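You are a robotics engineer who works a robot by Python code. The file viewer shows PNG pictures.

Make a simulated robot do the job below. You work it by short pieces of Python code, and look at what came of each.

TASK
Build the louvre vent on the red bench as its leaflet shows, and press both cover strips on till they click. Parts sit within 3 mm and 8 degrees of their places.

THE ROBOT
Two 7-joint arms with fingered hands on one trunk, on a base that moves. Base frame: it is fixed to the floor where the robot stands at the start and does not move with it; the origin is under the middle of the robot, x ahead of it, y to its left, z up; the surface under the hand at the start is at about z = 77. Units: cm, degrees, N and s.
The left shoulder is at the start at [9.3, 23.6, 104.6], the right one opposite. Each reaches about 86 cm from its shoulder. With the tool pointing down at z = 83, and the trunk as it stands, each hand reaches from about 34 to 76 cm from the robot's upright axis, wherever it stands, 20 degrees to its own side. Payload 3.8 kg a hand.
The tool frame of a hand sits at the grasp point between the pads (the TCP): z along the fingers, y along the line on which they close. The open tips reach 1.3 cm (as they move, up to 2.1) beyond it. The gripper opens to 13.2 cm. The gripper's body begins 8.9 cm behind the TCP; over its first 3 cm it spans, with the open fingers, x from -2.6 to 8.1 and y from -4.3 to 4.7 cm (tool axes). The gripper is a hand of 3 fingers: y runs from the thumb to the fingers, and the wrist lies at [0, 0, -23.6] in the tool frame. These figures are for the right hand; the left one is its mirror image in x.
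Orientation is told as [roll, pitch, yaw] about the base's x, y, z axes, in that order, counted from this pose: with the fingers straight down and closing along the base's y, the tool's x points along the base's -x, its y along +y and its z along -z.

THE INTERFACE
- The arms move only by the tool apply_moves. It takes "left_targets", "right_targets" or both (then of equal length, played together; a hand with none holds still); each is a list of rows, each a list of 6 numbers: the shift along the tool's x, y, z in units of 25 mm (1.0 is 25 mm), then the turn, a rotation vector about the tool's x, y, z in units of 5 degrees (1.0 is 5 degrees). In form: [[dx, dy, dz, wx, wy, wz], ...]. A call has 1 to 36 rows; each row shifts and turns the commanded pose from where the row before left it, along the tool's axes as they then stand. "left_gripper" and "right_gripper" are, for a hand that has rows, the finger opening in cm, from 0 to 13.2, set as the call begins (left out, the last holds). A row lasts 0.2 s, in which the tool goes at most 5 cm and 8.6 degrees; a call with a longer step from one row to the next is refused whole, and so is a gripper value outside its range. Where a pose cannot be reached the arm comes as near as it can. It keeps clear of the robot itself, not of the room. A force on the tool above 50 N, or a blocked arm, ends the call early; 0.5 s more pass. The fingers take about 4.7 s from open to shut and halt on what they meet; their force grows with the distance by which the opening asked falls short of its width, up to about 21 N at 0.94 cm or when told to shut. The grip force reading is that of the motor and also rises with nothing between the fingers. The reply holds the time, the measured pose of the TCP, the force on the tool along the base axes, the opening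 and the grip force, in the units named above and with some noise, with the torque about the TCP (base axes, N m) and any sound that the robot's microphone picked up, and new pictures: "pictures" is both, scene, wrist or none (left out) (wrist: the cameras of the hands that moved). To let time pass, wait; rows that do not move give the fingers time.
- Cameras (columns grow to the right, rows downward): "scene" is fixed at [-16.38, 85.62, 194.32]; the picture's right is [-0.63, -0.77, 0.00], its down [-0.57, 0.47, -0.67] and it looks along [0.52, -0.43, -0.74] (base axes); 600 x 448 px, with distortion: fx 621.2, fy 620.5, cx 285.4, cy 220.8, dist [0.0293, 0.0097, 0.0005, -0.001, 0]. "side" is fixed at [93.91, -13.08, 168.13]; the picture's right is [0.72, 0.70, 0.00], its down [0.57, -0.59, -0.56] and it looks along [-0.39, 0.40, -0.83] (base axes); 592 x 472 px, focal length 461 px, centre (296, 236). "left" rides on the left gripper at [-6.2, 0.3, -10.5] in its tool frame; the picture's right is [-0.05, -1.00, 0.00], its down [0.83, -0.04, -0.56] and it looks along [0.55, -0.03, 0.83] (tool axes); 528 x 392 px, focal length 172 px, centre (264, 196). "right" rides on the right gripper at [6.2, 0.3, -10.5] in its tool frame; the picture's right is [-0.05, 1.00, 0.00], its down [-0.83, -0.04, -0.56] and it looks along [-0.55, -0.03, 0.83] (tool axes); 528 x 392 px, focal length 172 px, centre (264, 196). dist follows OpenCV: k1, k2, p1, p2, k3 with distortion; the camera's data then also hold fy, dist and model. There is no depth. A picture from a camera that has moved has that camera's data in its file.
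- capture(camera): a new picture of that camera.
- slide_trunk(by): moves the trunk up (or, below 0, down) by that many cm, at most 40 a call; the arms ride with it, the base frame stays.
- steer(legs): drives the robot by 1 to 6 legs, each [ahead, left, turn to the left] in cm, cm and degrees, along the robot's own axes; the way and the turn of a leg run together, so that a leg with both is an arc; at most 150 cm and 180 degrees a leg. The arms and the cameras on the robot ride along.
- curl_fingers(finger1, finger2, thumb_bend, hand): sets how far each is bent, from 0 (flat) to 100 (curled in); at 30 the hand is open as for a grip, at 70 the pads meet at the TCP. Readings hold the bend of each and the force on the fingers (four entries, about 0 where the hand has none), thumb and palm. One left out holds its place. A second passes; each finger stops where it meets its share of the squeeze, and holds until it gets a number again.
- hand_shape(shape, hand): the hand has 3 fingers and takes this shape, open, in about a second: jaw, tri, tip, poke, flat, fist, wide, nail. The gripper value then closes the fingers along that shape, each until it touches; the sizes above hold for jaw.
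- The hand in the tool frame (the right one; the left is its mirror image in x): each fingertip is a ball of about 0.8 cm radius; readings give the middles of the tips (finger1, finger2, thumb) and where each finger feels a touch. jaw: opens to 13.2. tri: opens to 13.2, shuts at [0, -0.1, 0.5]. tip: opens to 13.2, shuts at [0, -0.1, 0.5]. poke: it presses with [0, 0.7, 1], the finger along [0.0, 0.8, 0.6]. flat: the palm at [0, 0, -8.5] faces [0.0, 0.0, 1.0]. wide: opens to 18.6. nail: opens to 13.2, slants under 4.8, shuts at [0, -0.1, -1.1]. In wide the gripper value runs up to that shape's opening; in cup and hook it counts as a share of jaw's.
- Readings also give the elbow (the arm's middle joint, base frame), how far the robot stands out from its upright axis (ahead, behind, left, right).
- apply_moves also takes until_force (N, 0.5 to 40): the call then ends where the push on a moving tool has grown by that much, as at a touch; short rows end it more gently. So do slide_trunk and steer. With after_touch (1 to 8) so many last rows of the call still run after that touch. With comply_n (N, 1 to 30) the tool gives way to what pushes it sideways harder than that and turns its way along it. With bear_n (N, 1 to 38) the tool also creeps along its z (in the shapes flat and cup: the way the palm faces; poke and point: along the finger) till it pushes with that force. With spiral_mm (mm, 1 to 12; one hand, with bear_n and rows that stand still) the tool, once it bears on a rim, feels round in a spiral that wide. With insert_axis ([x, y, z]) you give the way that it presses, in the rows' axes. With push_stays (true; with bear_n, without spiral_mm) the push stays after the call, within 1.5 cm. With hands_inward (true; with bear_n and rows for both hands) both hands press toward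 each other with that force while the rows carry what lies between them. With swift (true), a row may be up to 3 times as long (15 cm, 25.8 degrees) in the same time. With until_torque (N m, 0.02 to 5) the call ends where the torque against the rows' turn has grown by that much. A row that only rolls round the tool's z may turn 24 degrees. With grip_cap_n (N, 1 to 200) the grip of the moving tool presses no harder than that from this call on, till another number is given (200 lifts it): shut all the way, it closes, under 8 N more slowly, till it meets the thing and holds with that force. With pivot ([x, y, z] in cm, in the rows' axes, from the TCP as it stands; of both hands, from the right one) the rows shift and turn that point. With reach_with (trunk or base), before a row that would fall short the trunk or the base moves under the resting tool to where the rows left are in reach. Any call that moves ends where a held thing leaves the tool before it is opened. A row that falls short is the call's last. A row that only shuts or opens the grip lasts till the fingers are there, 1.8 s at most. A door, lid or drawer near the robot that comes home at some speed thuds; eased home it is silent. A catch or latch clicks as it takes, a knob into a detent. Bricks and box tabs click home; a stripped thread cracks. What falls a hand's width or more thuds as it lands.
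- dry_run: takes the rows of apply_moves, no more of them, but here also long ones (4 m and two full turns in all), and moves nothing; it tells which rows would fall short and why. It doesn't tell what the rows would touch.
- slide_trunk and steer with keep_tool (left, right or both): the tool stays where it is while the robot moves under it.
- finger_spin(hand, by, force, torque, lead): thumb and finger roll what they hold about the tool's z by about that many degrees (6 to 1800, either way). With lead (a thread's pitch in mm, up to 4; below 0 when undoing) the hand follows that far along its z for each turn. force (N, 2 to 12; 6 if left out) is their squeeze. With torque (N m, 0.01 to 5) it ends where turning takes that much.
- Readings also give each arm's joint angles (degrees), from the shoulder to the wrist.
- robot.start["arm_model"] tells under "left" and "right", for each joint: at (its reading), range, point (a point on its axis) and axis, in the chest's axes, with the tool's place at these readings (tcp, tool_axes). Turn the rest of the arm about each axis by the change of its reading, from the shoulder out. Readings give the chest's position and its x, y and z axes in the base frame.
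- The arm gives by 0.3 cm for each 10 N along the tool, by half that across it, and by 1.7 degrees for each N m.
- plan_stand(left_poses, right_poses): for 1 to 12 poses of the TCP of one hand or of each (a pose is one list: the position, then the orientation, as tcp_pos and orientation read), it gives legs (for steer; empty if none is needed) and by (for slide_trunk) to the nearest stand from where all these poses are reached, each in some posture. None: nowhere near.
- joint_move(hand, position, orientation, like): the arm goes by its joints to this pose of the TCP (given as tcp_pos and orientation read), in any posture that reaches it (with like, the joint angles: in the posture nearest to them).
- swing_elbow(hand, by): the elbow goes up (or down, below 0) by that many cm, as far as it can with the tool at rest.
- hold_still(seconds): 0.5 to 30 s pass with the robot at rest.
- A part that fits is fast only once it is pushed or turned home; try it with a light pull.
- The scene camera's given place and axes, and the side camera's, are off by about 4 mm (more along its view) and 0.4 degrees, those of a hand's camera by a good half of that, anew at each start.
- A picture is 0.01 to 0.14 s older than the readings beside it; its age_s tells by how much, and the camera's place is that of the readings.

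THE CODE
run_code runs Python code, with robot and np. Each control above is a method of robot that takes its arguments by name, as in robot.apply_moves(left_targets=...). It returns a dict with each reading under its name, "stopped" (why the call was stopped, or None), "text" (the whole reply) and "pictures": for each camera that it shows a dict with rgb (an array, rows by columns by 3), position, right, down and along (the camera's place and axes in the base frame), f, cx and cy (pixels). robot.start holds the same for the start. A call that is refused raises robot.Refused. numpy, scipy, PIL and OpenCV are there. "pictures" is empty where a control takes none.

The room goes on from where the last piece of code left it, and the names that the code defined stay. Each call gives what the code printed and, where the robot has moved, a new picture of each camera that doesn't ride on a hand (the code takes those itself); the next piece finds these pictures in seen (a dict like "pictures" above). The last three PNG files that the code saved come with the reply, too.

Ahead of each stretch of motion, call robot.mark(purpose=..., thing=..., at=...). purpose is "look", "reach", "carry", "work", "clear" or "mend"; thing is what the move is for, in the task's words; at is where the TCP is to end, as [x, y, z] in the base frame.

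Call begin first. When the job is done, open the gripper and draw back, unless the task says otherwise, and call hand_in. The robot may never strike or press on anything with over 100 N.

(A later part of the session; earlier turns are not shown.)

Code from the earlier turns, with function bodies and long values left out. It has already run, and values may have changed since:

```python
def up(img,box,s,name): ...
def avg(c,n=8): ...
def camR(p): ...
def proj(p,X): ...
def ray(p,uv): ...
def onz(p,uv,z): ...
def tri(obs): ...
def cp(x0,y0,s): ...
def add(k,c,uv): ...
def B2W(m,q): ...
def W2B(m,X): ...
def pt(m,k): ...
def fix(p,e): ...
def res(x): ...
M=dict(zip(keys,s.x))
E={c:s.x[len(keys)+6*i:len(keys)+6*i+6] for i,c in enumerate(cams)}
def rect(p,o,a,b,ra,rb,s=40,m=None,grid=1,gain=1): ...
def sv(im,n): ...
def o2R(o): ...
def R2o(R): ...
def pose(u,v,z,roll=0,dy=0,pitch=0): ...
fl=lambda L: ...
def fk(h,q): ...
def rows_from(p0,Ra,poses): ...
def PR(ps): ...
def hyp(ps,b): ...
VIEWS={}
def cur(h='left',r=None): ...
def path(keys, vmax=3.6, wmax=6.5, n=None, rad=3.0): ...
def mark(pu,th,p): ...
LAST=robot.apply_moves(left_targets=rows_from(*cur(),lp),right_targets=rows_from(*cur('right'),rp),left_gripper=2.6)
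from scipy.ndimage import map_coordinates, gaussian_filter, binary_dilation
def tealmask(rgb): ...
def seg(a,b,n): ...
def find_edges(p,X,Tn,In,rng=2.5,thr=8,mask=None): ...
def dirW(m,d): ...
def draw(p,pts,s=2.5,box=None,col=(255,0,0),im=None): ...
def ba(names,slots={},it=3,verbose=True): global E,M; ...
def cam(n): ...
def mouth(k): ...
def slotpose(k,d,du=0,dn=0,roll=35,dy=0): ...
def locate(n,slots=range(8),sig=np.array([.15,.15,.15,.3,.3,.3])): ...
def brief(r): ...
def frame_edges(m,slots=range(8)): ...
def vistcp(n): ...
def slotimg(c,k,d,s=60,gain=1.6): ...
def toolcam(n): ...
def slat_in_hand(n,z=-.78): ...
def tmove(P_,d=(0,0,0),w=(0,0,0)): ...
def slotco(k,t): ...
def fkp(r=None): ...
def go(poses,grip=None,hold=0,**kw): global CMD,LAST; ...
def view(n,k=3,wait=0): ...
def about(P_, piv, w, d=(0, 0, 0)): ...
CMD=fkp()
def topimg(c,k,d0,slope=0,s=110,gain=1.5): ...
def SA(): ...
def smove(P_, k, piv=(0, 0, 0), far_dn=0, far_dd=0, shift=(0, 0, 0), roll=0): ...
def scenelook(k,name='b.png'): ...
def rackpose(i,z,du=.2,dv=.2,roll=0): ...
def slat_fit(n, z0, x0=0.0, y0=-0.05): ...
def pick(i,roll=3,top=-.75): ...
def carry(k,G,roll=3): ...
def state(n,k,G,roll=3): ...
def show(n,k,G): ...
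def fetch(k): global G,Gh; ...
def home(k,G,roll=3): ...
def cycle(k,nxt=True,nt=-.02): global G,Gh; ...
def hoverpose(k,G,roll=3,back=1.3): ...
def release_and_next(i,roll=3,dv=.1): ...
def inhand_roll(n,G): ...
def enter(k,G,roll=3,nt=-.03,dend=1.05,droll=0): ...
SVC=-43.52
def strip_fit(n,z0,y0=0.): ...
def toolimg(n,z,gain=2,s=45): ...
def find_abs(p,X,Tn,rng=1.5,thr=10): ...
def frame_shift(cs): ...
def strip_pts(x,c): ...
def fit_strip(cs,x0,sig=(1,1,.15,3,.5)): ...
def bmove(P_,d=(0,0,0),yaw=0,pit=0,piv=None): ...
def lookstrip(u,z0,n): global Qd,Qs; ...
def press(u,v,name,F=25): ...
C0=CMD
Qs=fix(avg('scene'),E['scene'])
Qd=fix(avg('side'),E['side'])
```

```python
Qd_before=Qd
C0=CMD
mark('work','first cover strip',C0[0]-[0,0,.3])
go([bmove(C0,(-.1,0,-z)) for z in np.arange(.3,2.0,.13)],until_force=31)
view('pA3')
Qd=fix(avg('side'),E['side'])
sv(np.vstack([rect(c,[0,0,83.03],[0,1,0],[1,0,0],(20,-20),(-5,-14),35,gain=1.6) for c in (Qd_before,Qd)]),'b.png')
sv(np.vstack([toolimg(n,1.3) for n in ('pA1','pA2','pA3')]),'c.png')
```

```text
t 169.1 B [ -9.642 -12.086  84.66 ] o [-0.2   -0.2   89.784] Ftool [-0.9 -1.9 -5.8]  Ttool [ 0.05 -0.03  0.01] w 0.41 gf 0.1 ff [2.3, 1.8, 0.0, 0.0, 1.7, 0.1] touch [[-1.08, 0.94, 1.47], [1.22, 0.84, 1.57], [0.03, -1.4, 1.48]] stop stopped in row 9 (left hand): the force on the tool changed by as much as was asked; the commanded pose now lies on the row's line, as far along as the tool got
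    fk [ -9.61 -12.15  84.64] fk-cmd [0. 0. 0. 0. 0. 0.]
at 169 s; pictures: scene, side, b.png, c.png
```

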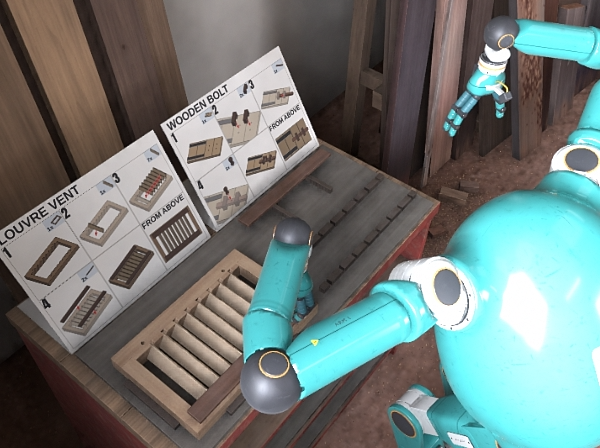

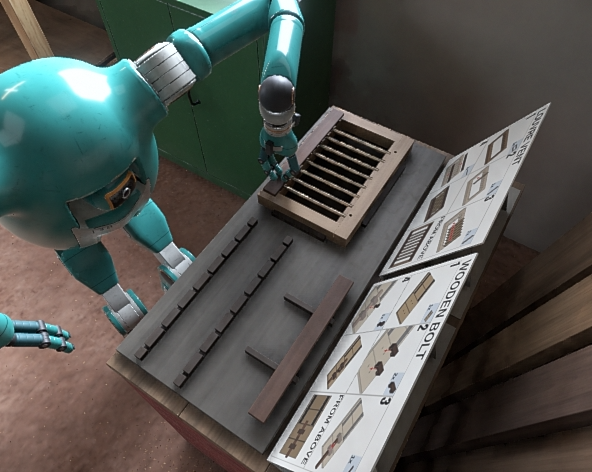

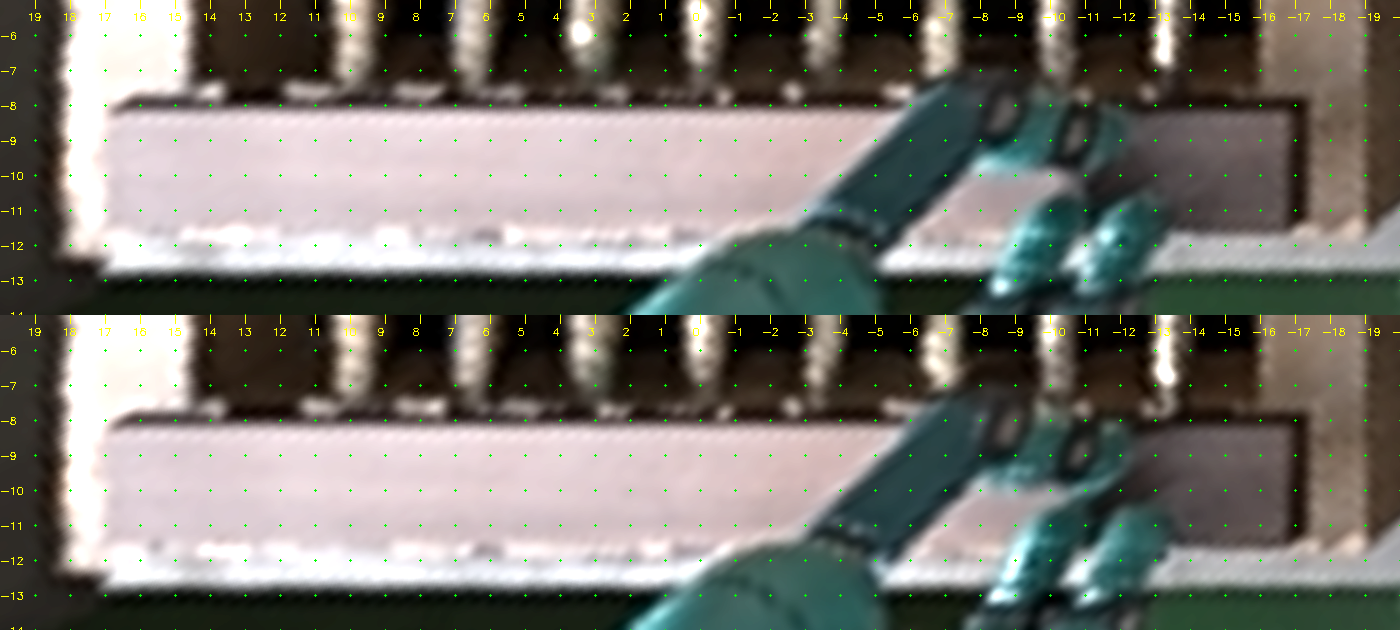

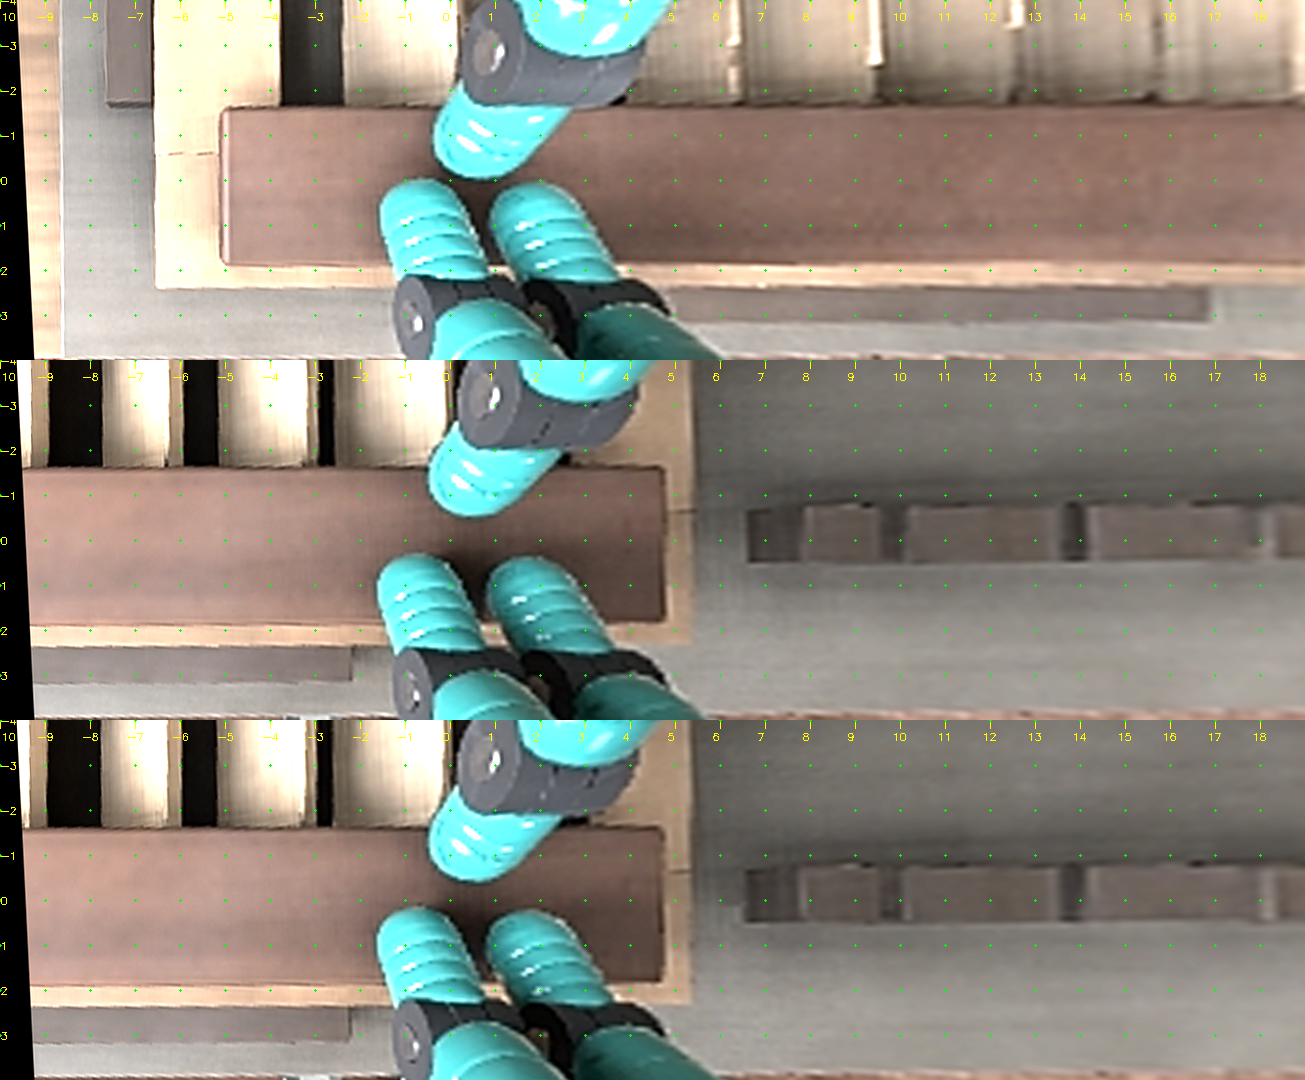

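```python
def edge_along(n,z,a,b,off,sign):
    c=toolcam(n);g=c['rgb'][...,1].astype(float);a=np.array(a,float);b=np.array(b,float);t=np.linspace(0,1,201)
    P_=a+(b-a)*t[:,None];pr=0
    for o in np.linspace(-1,1,15):
        q=proj(c,np.c_[P_+o*np.array(off),0*t+z])-.5;pr=pr+map_coordinates(g,[q[:,1],q[:,0]],order=3,mode='nearest')/15
    d=np.gradient(pr)*sign;i=d[5:-5].argmax()+5;return P_[i]
for n in ('pA2','pA3'):
    se=edge_along(n,1.3,(4.3,.1),(5.1,.1),(0,1.2),1)[0];fe=edge_along(n,1.3,(5.05,.5),(5.9,.5),(0,1),-1)[0];print(n,'strip end',se,'frame end',fe)
for n,xs in (('pA1',(-4,8,13)),('pA3',(-8,-4.2,4.3))):
    for x in xs:
        o=(.5 if x!=4.3 else .25,0)
        a=edge_along(n,1.3,(x,-2.1),(x,-1.2),o,-1)[1];b=edge_along(n,1.3,(x,1.4),(x,2.1),o,1)[1];f=edge_along(n,1.3,(x,2.05),(x,2.7),o,-1)[1]
        print(n,x,'inner',round(a,3),'outer',round(b,3),'frame',round(f,3),'width',round(b-a,3),'ledge',round(f-b,3), 'top z',round(fkp(VIEWS[n][1])[0][2]+10.47-11.77*3.56/(b-a),2))
for n,z in (('dA',0),('oA',.4)):
    for x in (-8,-3.2,8):
        a=edge_along(n,z,(x,-2.1),(x,-1.2),(.3,0),-1)[1];b=edge_along(n,z,(x,1.3),(x,2.0),(.5,0),1)[1];f=edge_along(n,z,(x,1.95),(x,2.6),(.5,0),-1)[1]
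        print(n,x,'inner',round(a,3),'outer',round(b,3),'frame',round(f,3),'width',round(b-a,3),'ledge',round(f-b,3),'top z',round(fkp(VIEWS[n][1])[0][2]+10.47-(10.47+z)*3.56/(b-a),2))
sv(np.hstack([draw(VIEWS['pA1'][0],[],10,(230,310,290,345)),draw(VIEWS['oA'][0],[],10,(230,285,290,320))]),'a.png')
sv(np.clip(draw(Qd,[],16,(250,160,320,210))*1.7,0,255).astype(np.uint8),'b.png')
print(toolcam('pA3')['position'])
```

```text
pA2 strip end 4.795999999999999 frame end 5.3645
pA3 strip end 4.756 frame end 5.32625
pA1 -4 inner -1.664 outer 1.932 frame 2.375 width 3.596 ledge 0.443 top z 83.37
pA1 8 inner -1.74 outer 1.908 frame 2.33 width 3.648 ledge 0.422 top z 83.54
pA1 13 inner -1.821 outer 1.806 frame 2.307 width 3.627 ledge 0.501 top z 83.47
pA3 -8 inner -1.695 outer 1.918 frame 2.356 width 3.613 ledge 0.438 top z 83.52
pA3 -4.2 inner -1.646 outer 1.904 frame 2.342 width 3.55 ledge 0.438 top z 83.31
pA3 4.3 inner -1.659 outer 1.827 frame 2.362 width 3.486 ledge 0.535 top z 83.09
dA -8 inner -1.893 outer 1.738 frame 2.116 width 3.63 ledge 0.378 top z 83.88
dA -3.2 inner -1.875 outer 1.766 frame 2.138 width 3.641 ledge 0.373 top z 83.91
dA 8 inner -1.821 outer 1.797 frame 2.252 width 3.618 ledge 0.455 top z 83.85
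oA -8 inner -1.875 outer 1.72 frame 2.174 width 3.595 ledge 0.454 top z 83.51
oA -3.2 inner -1.848 outer 1.752 frame 2.204 width 3.6 ledge 0.452 top z 83.52
oA 8 inner -1.924 outer 1.818 frame 1.966 width 3.742 ledge 0.148 top z 83.93
[ -6.213   0.24  -10.501]
at 169 s; pictures: a.png, b.png
```

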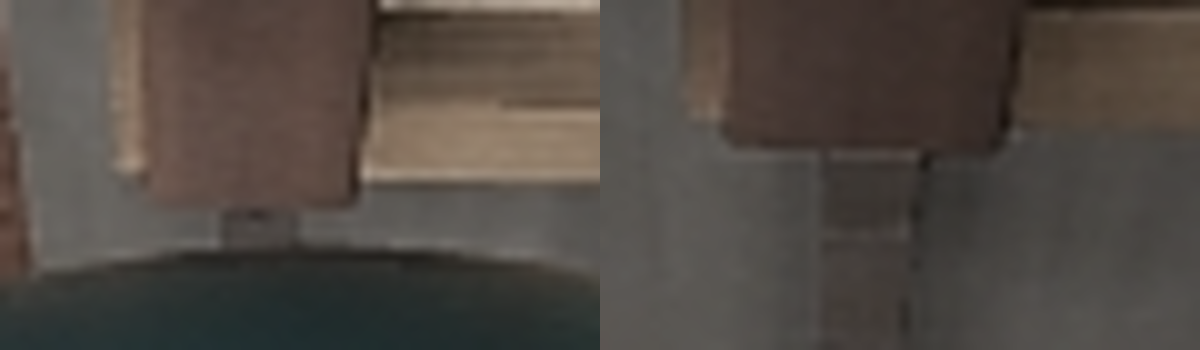

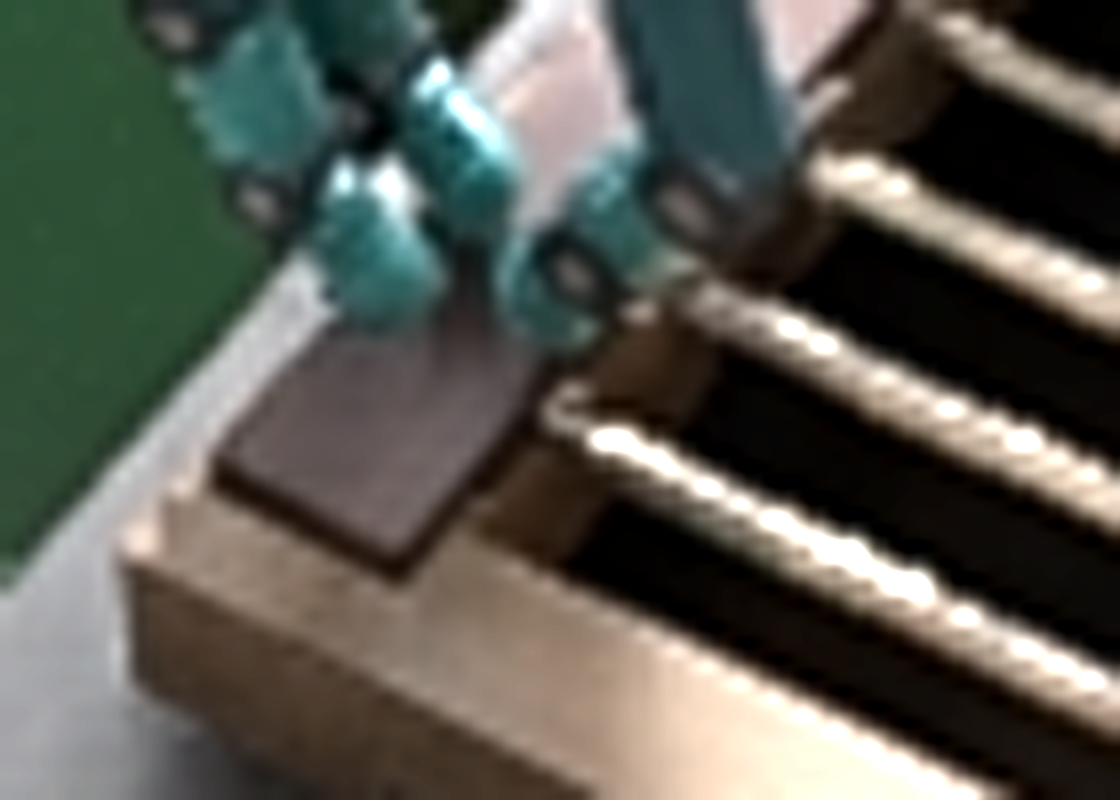

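```python
T=PR(pose(16.95,-43.36,84.3,0,90))
C0=CMD
ps=[bmove(C0,(0,0,.6))]+path([bmove(C0,(0,0,.6)),bmove(C0,(0,0,3.2)),PR(pose(16.95,-43.36,87.8,0,90)),T],rad=2)
tx=robot.dry_run(left_targets=rows_from(*CMD,ps+[PR(pose(16.95,SVC,81.3,0,90)),PR(pose(16.95,SVC,87,0,90)),PR(pose(9.8,0,87,0,90)),PR(pose(9.8,0,83,0,90)),PR(pose(9.8,-12,84,0,90)),PR(pose(9.8,12,84,0,90))]))['text'];print(len(ps),tx)
assert tx.startswith('every')
mark('reach','second cover strip',T[0])
go(ps,grip=5.0)
view('sB');strip_fit('sB',2.87);sv(draw(VIEWS['sB'][0],[],2),'a.png')
sv(np.vstack([toolimg('sA',2.87),toolimg('sB',2.87),toolimg('sB',3.67)]),'c.png')
Qs=fix(avg('scene'),E['scene']);Qd=fix(avg('side'),E['side'])
print('frame now',frame_shift([Qs]),frame_shift([Qd]))
sv(np.vstack([rect(c,[0,0,83.08],[0,1,0],[1,0,0],(20,-20),(-5,-14),35,gain=1.3) for c in (Qs,Qd)]),'b.png')
xA,_=fit_strip([Qs],[-9.76,-.04,83.06,0,0],(1,1,.01,3,.01))
```

```text
16 every row is in reach
left fingertips at the last pose, as now bent (base frame): [[52.3, 66.5, 83.2], [52.7, 64.1, 83.2], [54.7, 65.8, 83.3]]
t 172.8 B [ 16.638 -43.087  83.87 ] o [ 0.3   -0.2   90.384] Ftool [ 0.1  0.7 -0.4]  Ttool [-0.02  0.04 -0.01] w 5.06 gf 0.0 ff [0.0, 0.0, 0.0, 0.0, 0.0, 0.1] touch None stop None
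    fk [ 16.77 -43.14  83.93] fk-cmd [-0.18  0.22 -0.37 -0.29 -0.18 -0.3 ]
sB x,y,width [[-7.15, -0.3, 3.6], [-4.25, -0.3, 3.6], [6.5, -0.285, 3.63], [10.5, -0.215, 3.59], [14.0, -0.19, 3.58]]
frame now [ 0.008 -0.068 -0.047] [ 0.031 -0.048 -0.005]
strip u,v,ztop,yaw,pitch [-9.765 -0.099 83.061 -0.061 -0.001] sd [0.014 0.031 0.01  0.082 0.01 ] [np.int64(118)]
at 173 s; pictures: scene, side, a.png, c.png, b.png
```

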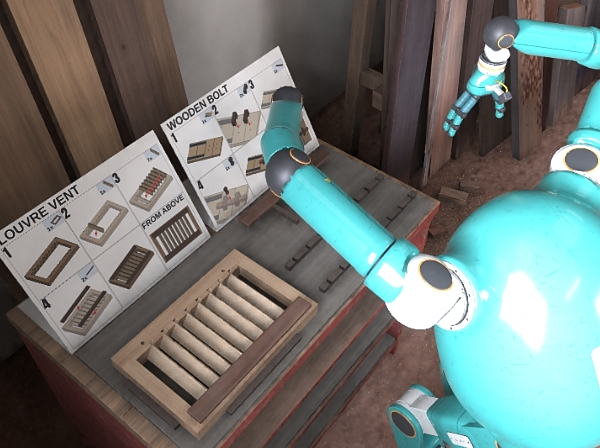

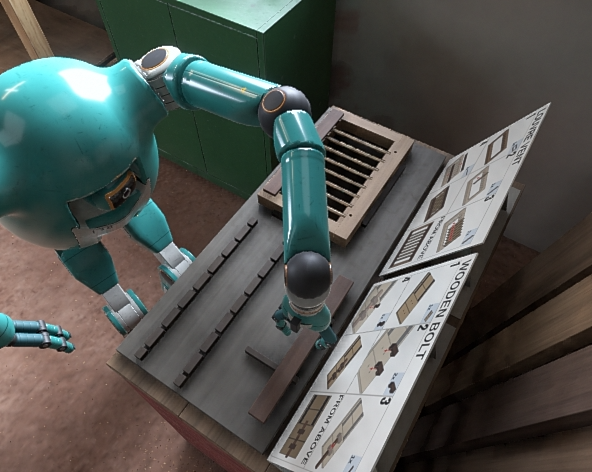

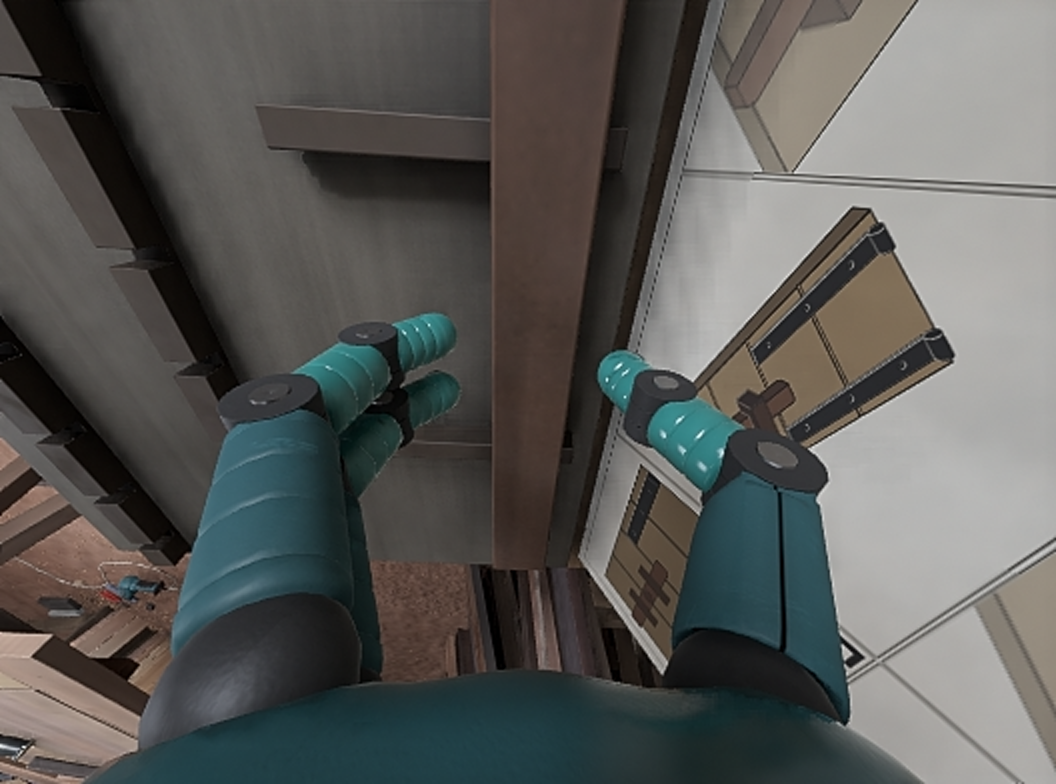

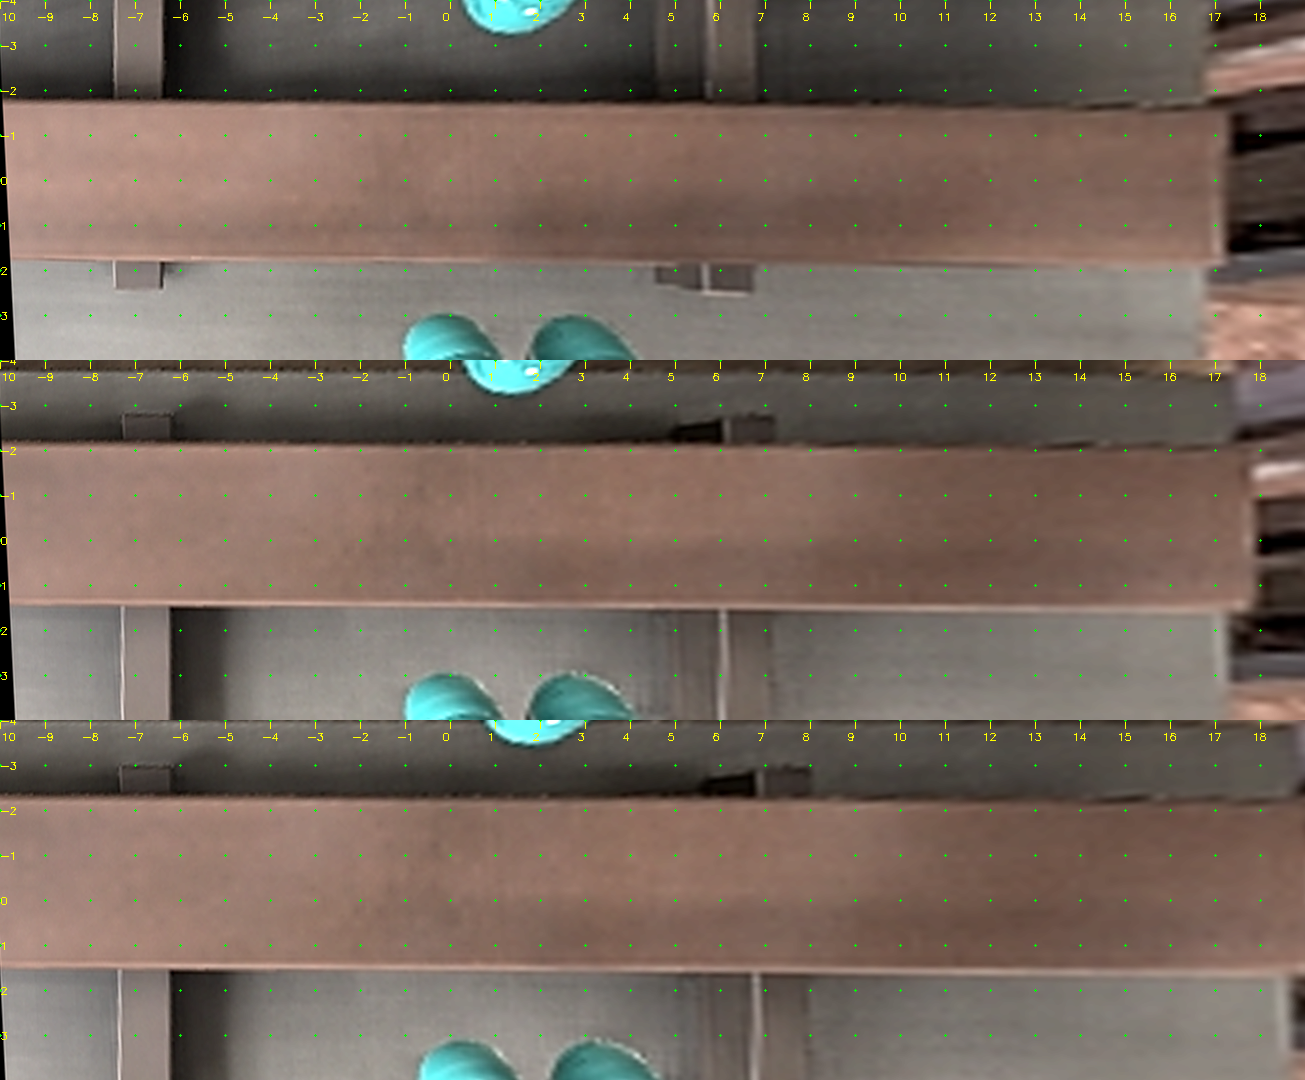

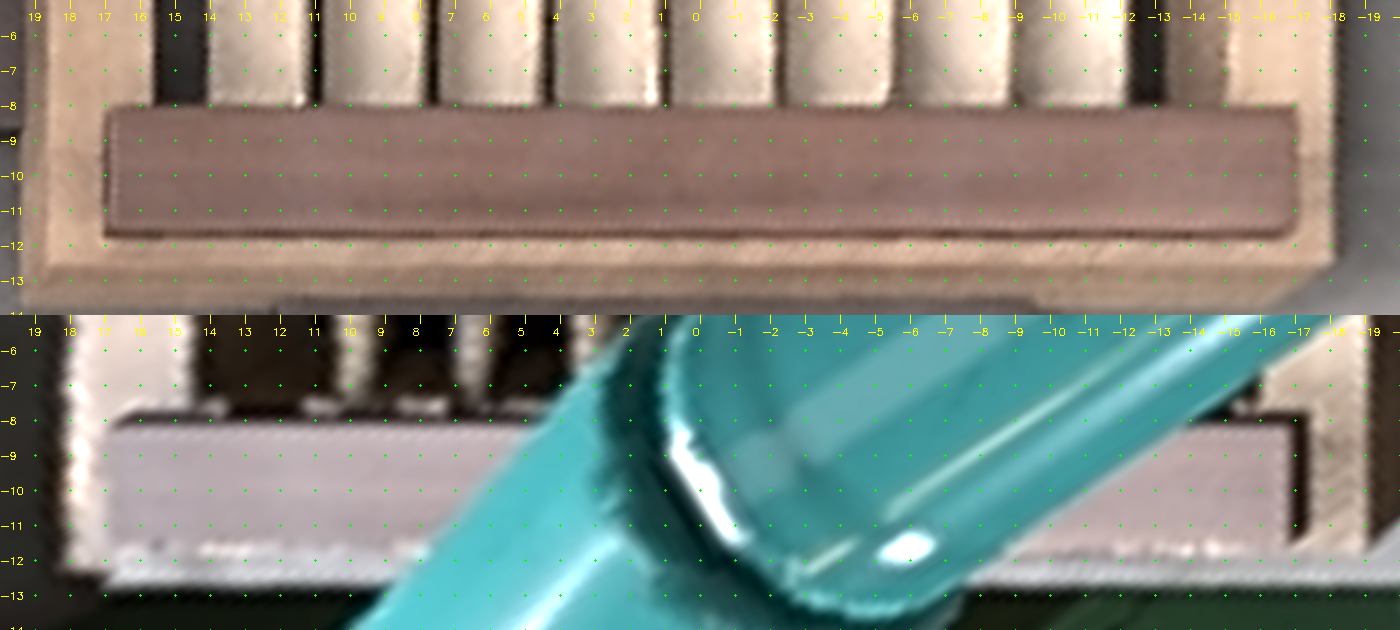

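```python
T=tmove(CMD,(.23,-.25,2.66),(0,0,.2))
mark('reach','second cover strip',T[0])
go(path([CMD,T],vmax=1.6),grip=4.6)
view('sB1');o=strip_fit('sB1',0)
en=edge_along('sB1',0,(16,0),(18.5,0),(0,1),-1)[0];print('end',en,'A was',edge_along('sA1',0,(16,0),(18.5,0),(0,1),-1)[0])
sv(np.vstack([toolimg('sA1',.8),toolimg('sB1',.8)]),'c.png')
if abs(en-17.15)<.4 and abs(np.median(o[:,1]))<.25:
    go([],grip=0,hold=1,grip_cap_n=12);view('gB')
    if sum(LAST['left_finger forces'])>18:
        p,R=CMD;T=PR(pose(9.92,-.15,85.4,0,90))
        ps=[(p+[0,0,z],R) for z in (.25,.7,1.4)]+path([(p+[0,0,1.4],R),(p+[0,0,6],R),PR(pose(9.92,-.15,87.7,0,90)),(T[0]+[0,0,.25],T[1])],rad=2)+[T]
        mark('carry','second cover strip',T[0]);go(ps)
        view('hB');strip_fit('hB',0);sv(draw(VIEWS['hB'][0],[],2),'a.png')
        Qs=fix(avg('scene'),E['scene']);Qd=fix(avg('side'),E['side']);tb=W2B(M,fkp()[0])
        sv(np.vstack([rect(c,[0,0,tb[2]],[0,1,0],[1,0,0],(20,-20),(14,5),35,gain=1.6) for c in (Qs,Qd)]),'b.png')
        sv(np.vstack([toolimg('sB1',0),toolimg('gB',0),toolimg('hB',0)]),'c.png')
        x0=[tb[0],tb[1],tb[2],0,0];xs_,ob=fit_strip([Qs,Qd],x0);fit_strip([Qs],x0,(1,1,.01,3,.01));fit_strip([Qd],x0,(1,1,.01,3,.01))
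```

```text
t 173.9 B [ 17.1   -43.324  81.3  ] o [ 0.3   -0.2   90.384] Ftool [-0.4  0.4 -0.3]  Ttool [0.02 0.01 0.02] w 4.61 gf 0.1 ff [0.0, 0.0, 0.1, 0.0, 0.0, 0.0] touch None stop None
    fk [ 17.1  -43.38  81.21] fk-cmd [-0.1   0.21 -0.43 -0.3  -0.11 -0.5 ]
sB1 x,y,width [[-7.15, 0.03, 3.58], [-4.25, 0.045, 3.55], [6.5, 0.115, 3.55], [10.5, 0.11, 3.4], [14.0, 0.135, 3.37]]
end 17.55 A was 17.125
at 174 s; pictures: scene, side, c.png
```

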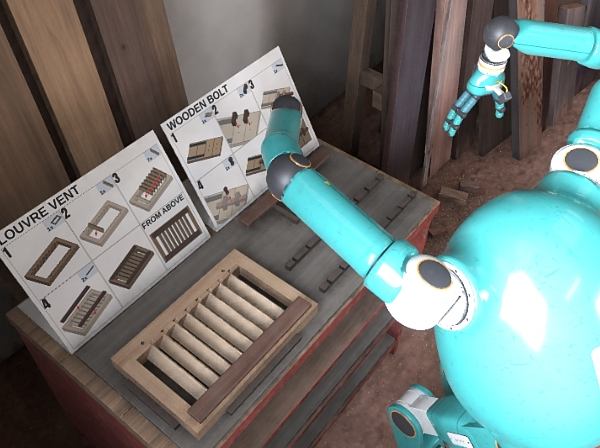

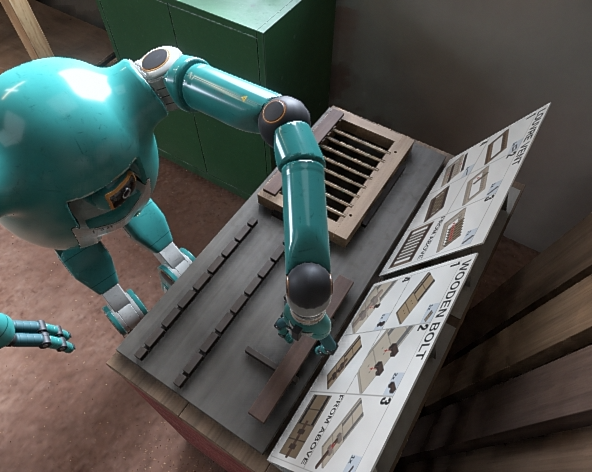

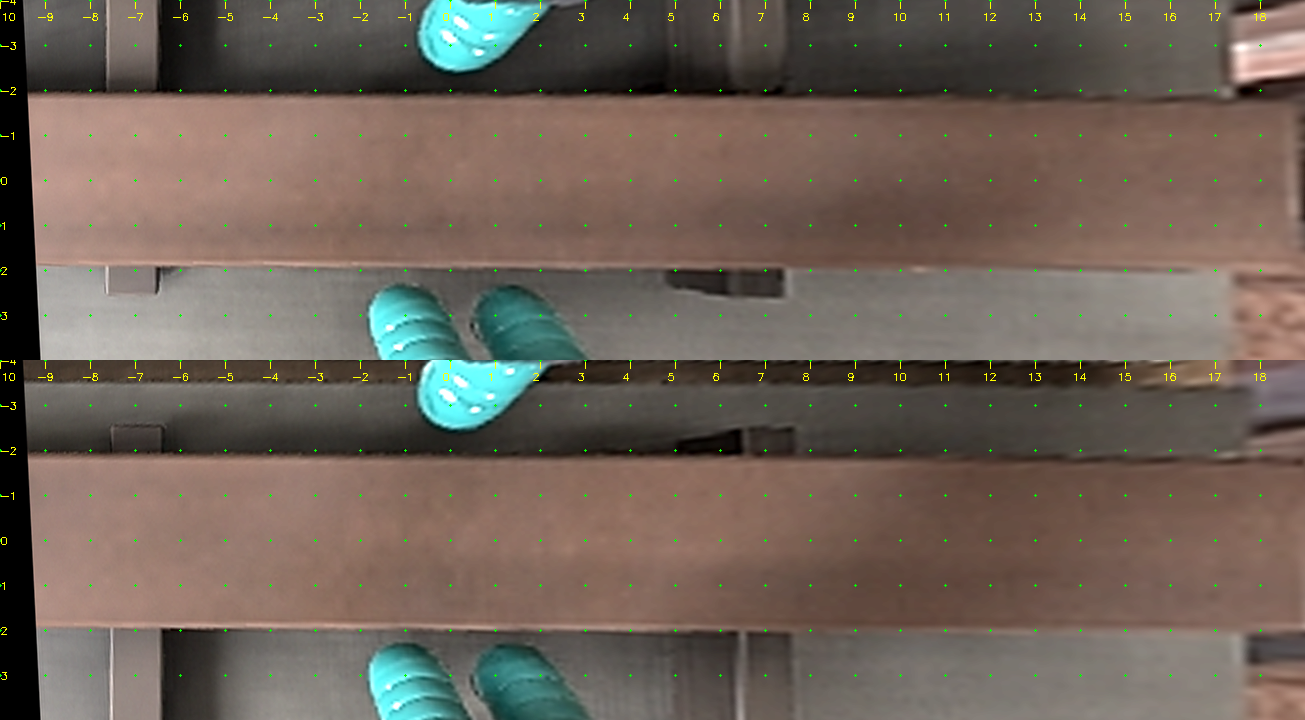

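```python
go([tmove(CMD,(.05,.05,-.1))],grip=0,hold=1,grip_cap_n=12);view('gB')
if sum(LAST['left_finger forces'])>18:
    p,R=CMD;T=PR(pose(9.92,-.15,85.4,0,90))
    ps=[(p+[0,0,z],R) for z in (.25,.7,1.4)]+path([(p+[0,0,1.4],R),(p+[0,0,6],R),PR(pose(9.92,-.15,87.7,0,90)),(T[0]+[0,0,.25],T[1])],rad=2)+[T]
    mark('carry','second cover strip',T[0]);go(ps)
    view('hB');strip_fit('hB',0);sv(draw(VIEWS['hB'][0],[],2),'a.png')
    Qs=fix(avg('scene'),E['scene']);Qd=fix(avg('side'),E['side']);tb=W2B(M,fkp()[0])
    sv(np.vstack([rect(c,[0,0,tb[2]],[0,1,0],[1,0,0],(20,-20),(14,5),35,gain=1.6) for c in (Qs,Qd)]),'b.png')
    sv(np.vstack([toolimg('sB1',0),toolimg('gB',0),toolimg('hB',0)]),'c.png')
    x0=[tb[0],tb[1],tb[2],0,0];xs_,ob=fit_strip([Qs,Qd],x0);fit_strip([Qs],x0,(1,1,.01,3,.01));fit_strip([Qd],x0,(1,1,.01,3,.01))
```

```text
t 174.8 B [ 17.033 -43.504  81.29 ] o [ 0.3   -0.1   90.384] Ftool [ 0.3  0.4 -0.1]  Ttool [0.01 0.02 0.01] w 3.11 gf 10.6 ff [1.5, 1.6, 0.1, 0.0, 2.4, 0.0] touch [[-1.07, 1.68, 0.55], [1.2, 1.68, 0.58], [-0.05, -1.95, 0.53]] stop None
    fk [ 17.14 -43.45  81.23] fk-cmd [-0.01  0.19 -0.51 -0.27 -0.17 -0.47]
at 175 s; pictures: scene, side
```

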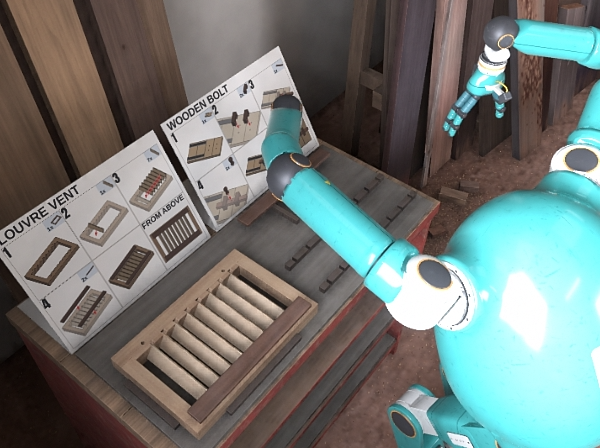

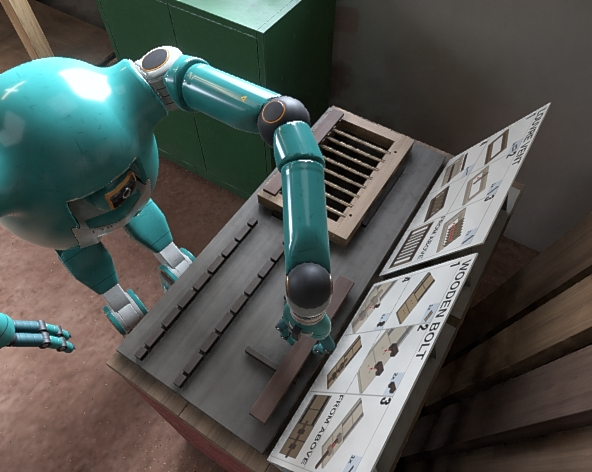

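```python
go([],hold=2);view('gB')
if sum(LAST['left_finger forces'])>16:
    p,R=CMD;T=PR(pose(9.92,-.15,85.5,0,90))
    ps=[(p+[0,0,z],R) for z in (.25,.7,1.4)]+path([(p+[0,0,1.4],R),(p+[0,0,6],R),PR(pose(9.92,-.15,87.8,0,90)),(T[0]+[0,0,.25],T[1])],rad=2)+[T]
    mark('carry','second cover strip',T[0]);go(ps)
    view('hB');strip_fit('hB',0);sv(draw(VIEWS['hB'][0],[],2),'a.png')
    Qs=fix(avg('scene'),E['scene']);Qd=fix(avg('side'),E['side']);tb=W2B(M,fkp()[0])
    sv(np.vstack([rect(c,[0,0,tb[2]],[0,1,0],[1,0,0],(20,-20),(14,5),35,gain=1.6) for c in (Qs,Qd)]),'b.png')
    sv(np.vstack([toolimg('sB1',0),toolimg('gB',0),toolimg('hB',0)]),'c.png')
    x0=[tb[0],tb[1],tb[2]+.1,0,0];xs_,ob=fit_strip([Qs,Qd],x0);fit_strip([Qs],x0,(1,1,.01,3,.01));fit_strip([Qd],x0,(1,1,.01,3,.01))
```

```text
t 175.3 B [ 17.043 -43.506  81.26 ] o [ 0.3   -0.1   90.384] Ftool [ 0.2 -0.  -0.2] mean Ttool [-0.04  0.    0.  ] w 3.18 gf 12.2 ff [5.5, 5.5, 0.0, 0.1, 11.0, 0.0] touch [[-1.2, 1.79, 0.54], [1.22, 1.82, 0.51], [0.04, -1.73, 0.39]] stop None
    fk [ 17.09 -43.47  81.2 ] fk-cmd [-0.06  0.17 -0.54 -0.32 -0.19 -0.49]
t 179.6 B [ 9.648 -0.106 85.18 ] o [ 0.3   -0.1   90.384] Ftool [0.2 0.7 0.7]  Ttool [ 0.02  0.04 -0.02] w 3.22 gf 12.1 ff [5.5, 5.5, 0.0, 0.0, 11.0, 0.1] touch [[-1.18, 1.8, 0.5], [1.18, 1.78, 0.47], [0.03, -1.75, 0.48]] stop None
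    fk [ 9.56 -0.13 85.13] fk-cmd [-0.36  0.02 -0.37 -0.29 -0.12 -0.26]
hB x,y,width [[-7.15, -0.045, 3.57], [-4.25, -0.065, 3.55], [6.5, -0.135, 3.75], [10.5, -0.055, 3.57], [14.0, -0.03, 3.62]]
strip u,v,ztop,yaw,pitch [ 9.576 -0.141 85.154 -0.005  0.095] sd [0.021 0.021 0.028 0.11  0.112] [np.int64(61), np.int64(52)]
strip u,v,ztop,yaw,pitch [ 9.515 -0.115 85.232 -0.056  0.   ] sd [0.025 0.027 0.01  0.123 0.01 ] [np.int64(59)]
strip u,v,ztop,yaw,pitch [ 9.643 -0.196 85.232 -0.161  0.   ] sd [0.032 0.037 0.01  0.168 0.01 ] [np.int64(53)]
at 180 s; pictures: scene, side, a.png, b.png, c.png
```

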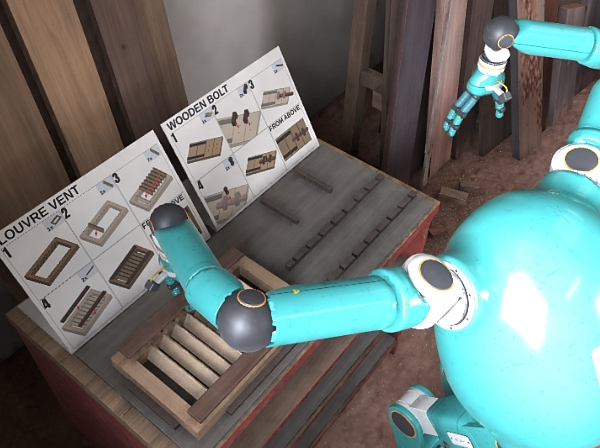

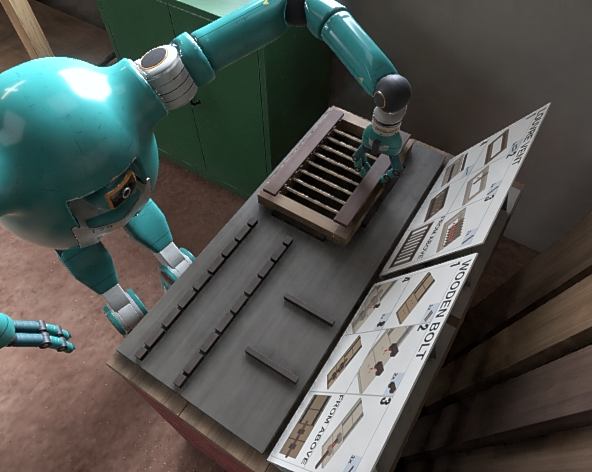

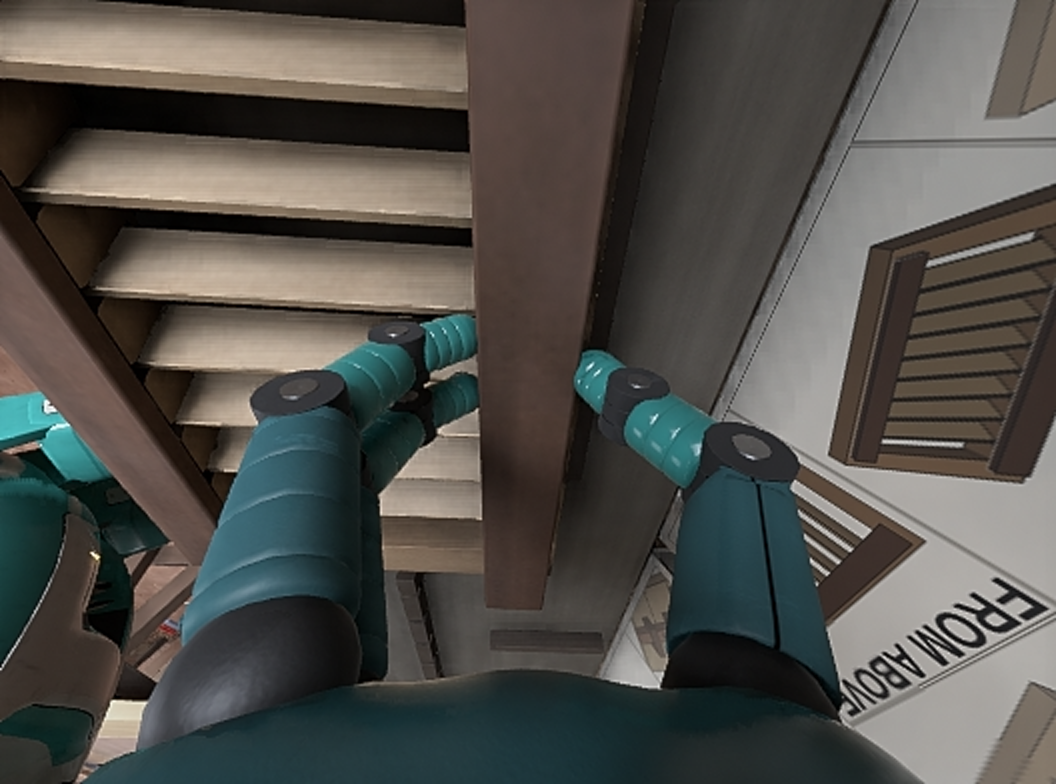

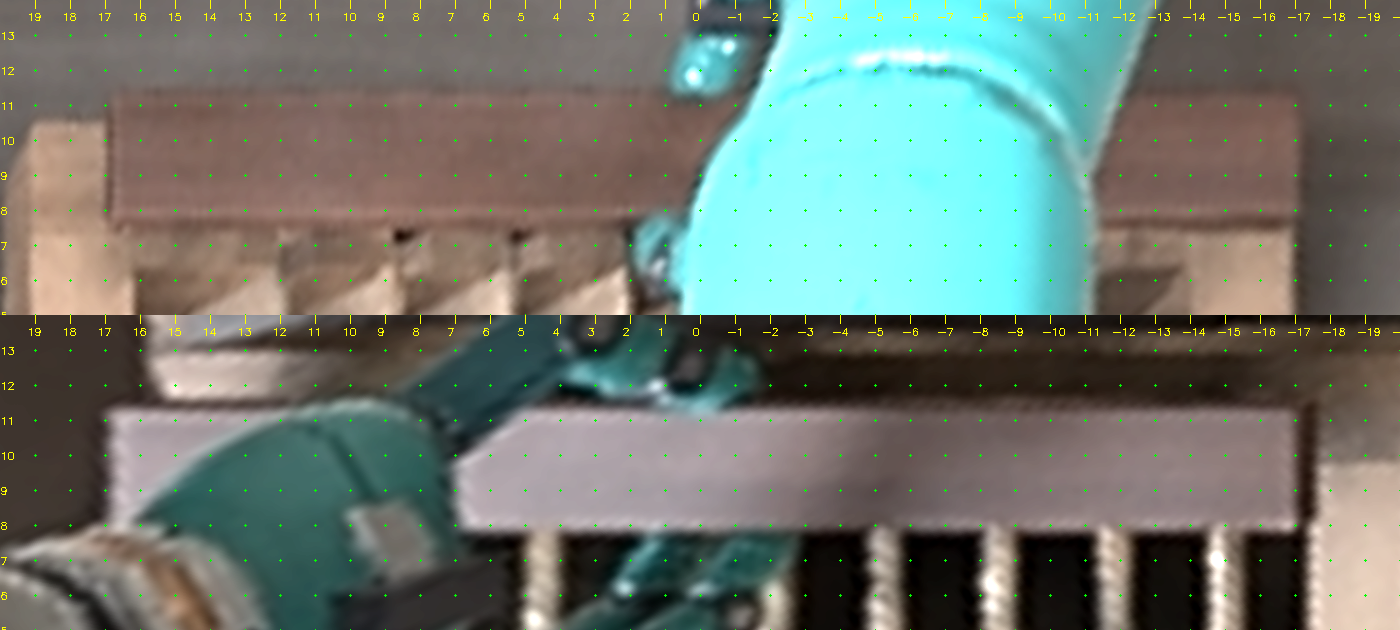

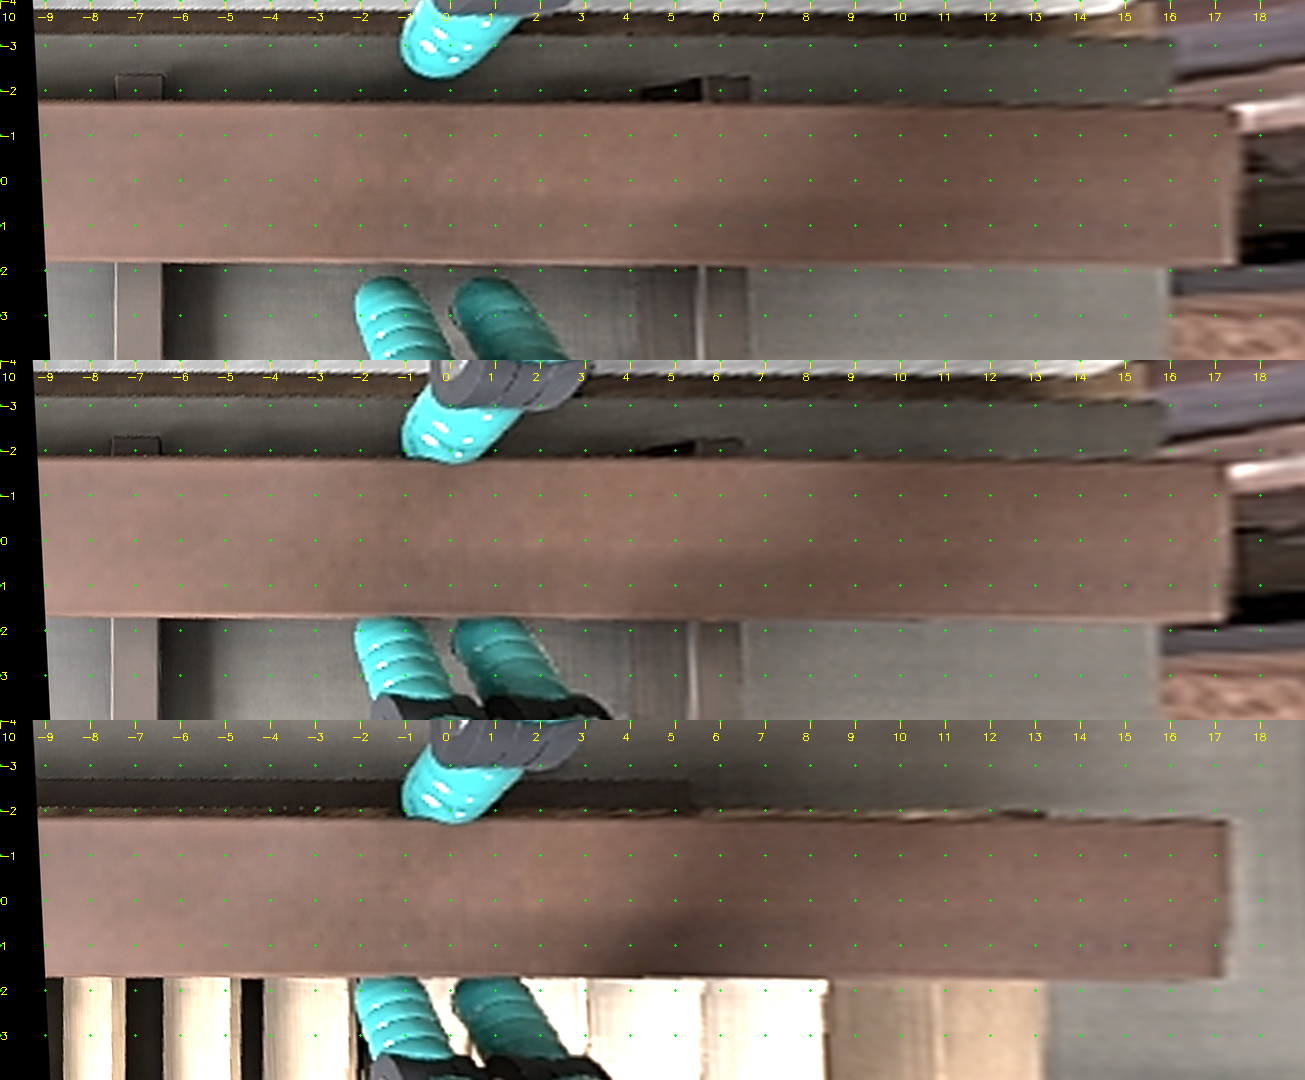

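```python
C0=CMD
ps=[bmove(C0,(.22,.1,-z),-.08,-.08) for z in (.1,.3,.55,.8,1.0,1.2,1.35,1.45)]
mark('carry','second cover strip',ps[-1][0])
go(ps,until_force=3.5)
view('dB');strip_fit('dB',0)
Qs=fix(avg('scene'),E['scene']);Qd=fix(avg('side'),E['side']);tb=W2B(M,fkp()[0])
sv(np.vstack([rect(c,[0,0,tb[2]],[0,1,0],[1,0,0],(20,-20),(14,5),35,gain=1.6) for c in (Qs,Qd)]),'b.png')
sv(np.vstack([toolimg('hB',0),toolimg('dB',0),toolimg('dA',0)]),'c.png')
```

```text
t 181.5 B [ 9.861  0.136 84.3  ] o [ 0.3   -0.1   90.384] Ftool [0.2 0.7 0.7]  Ttool [-0.02  0.04 -0.01] w 3.22 gf 11.8 ff [5.8, 5.8, 0.0, 0.1, 10.9, 0.0] touch [[-1.05, 1.79, 0.49], [1.27, 1.77, 0.48], [0.02, -1.84, 0.44]] stop stopped in row 7 (left hand): the force on the tool changed by as much as was asked; the commanded pose now lies on the row's line, as far along as the tool got
    fk [ 9.8   0.06 84.19] fk-cmd [0. 0. 0. 0. 0. 0.]
dB x,y,width [[-7.15, -0.09, 3.52], [-4.25, -0.06, 3.56], [6.5, -0.09, 3.72], [10.5, -0.03, 3.4], [14.0, -0.02, 3.6]]
at 182 s; pictures: scene, side, b.png, c.png
```

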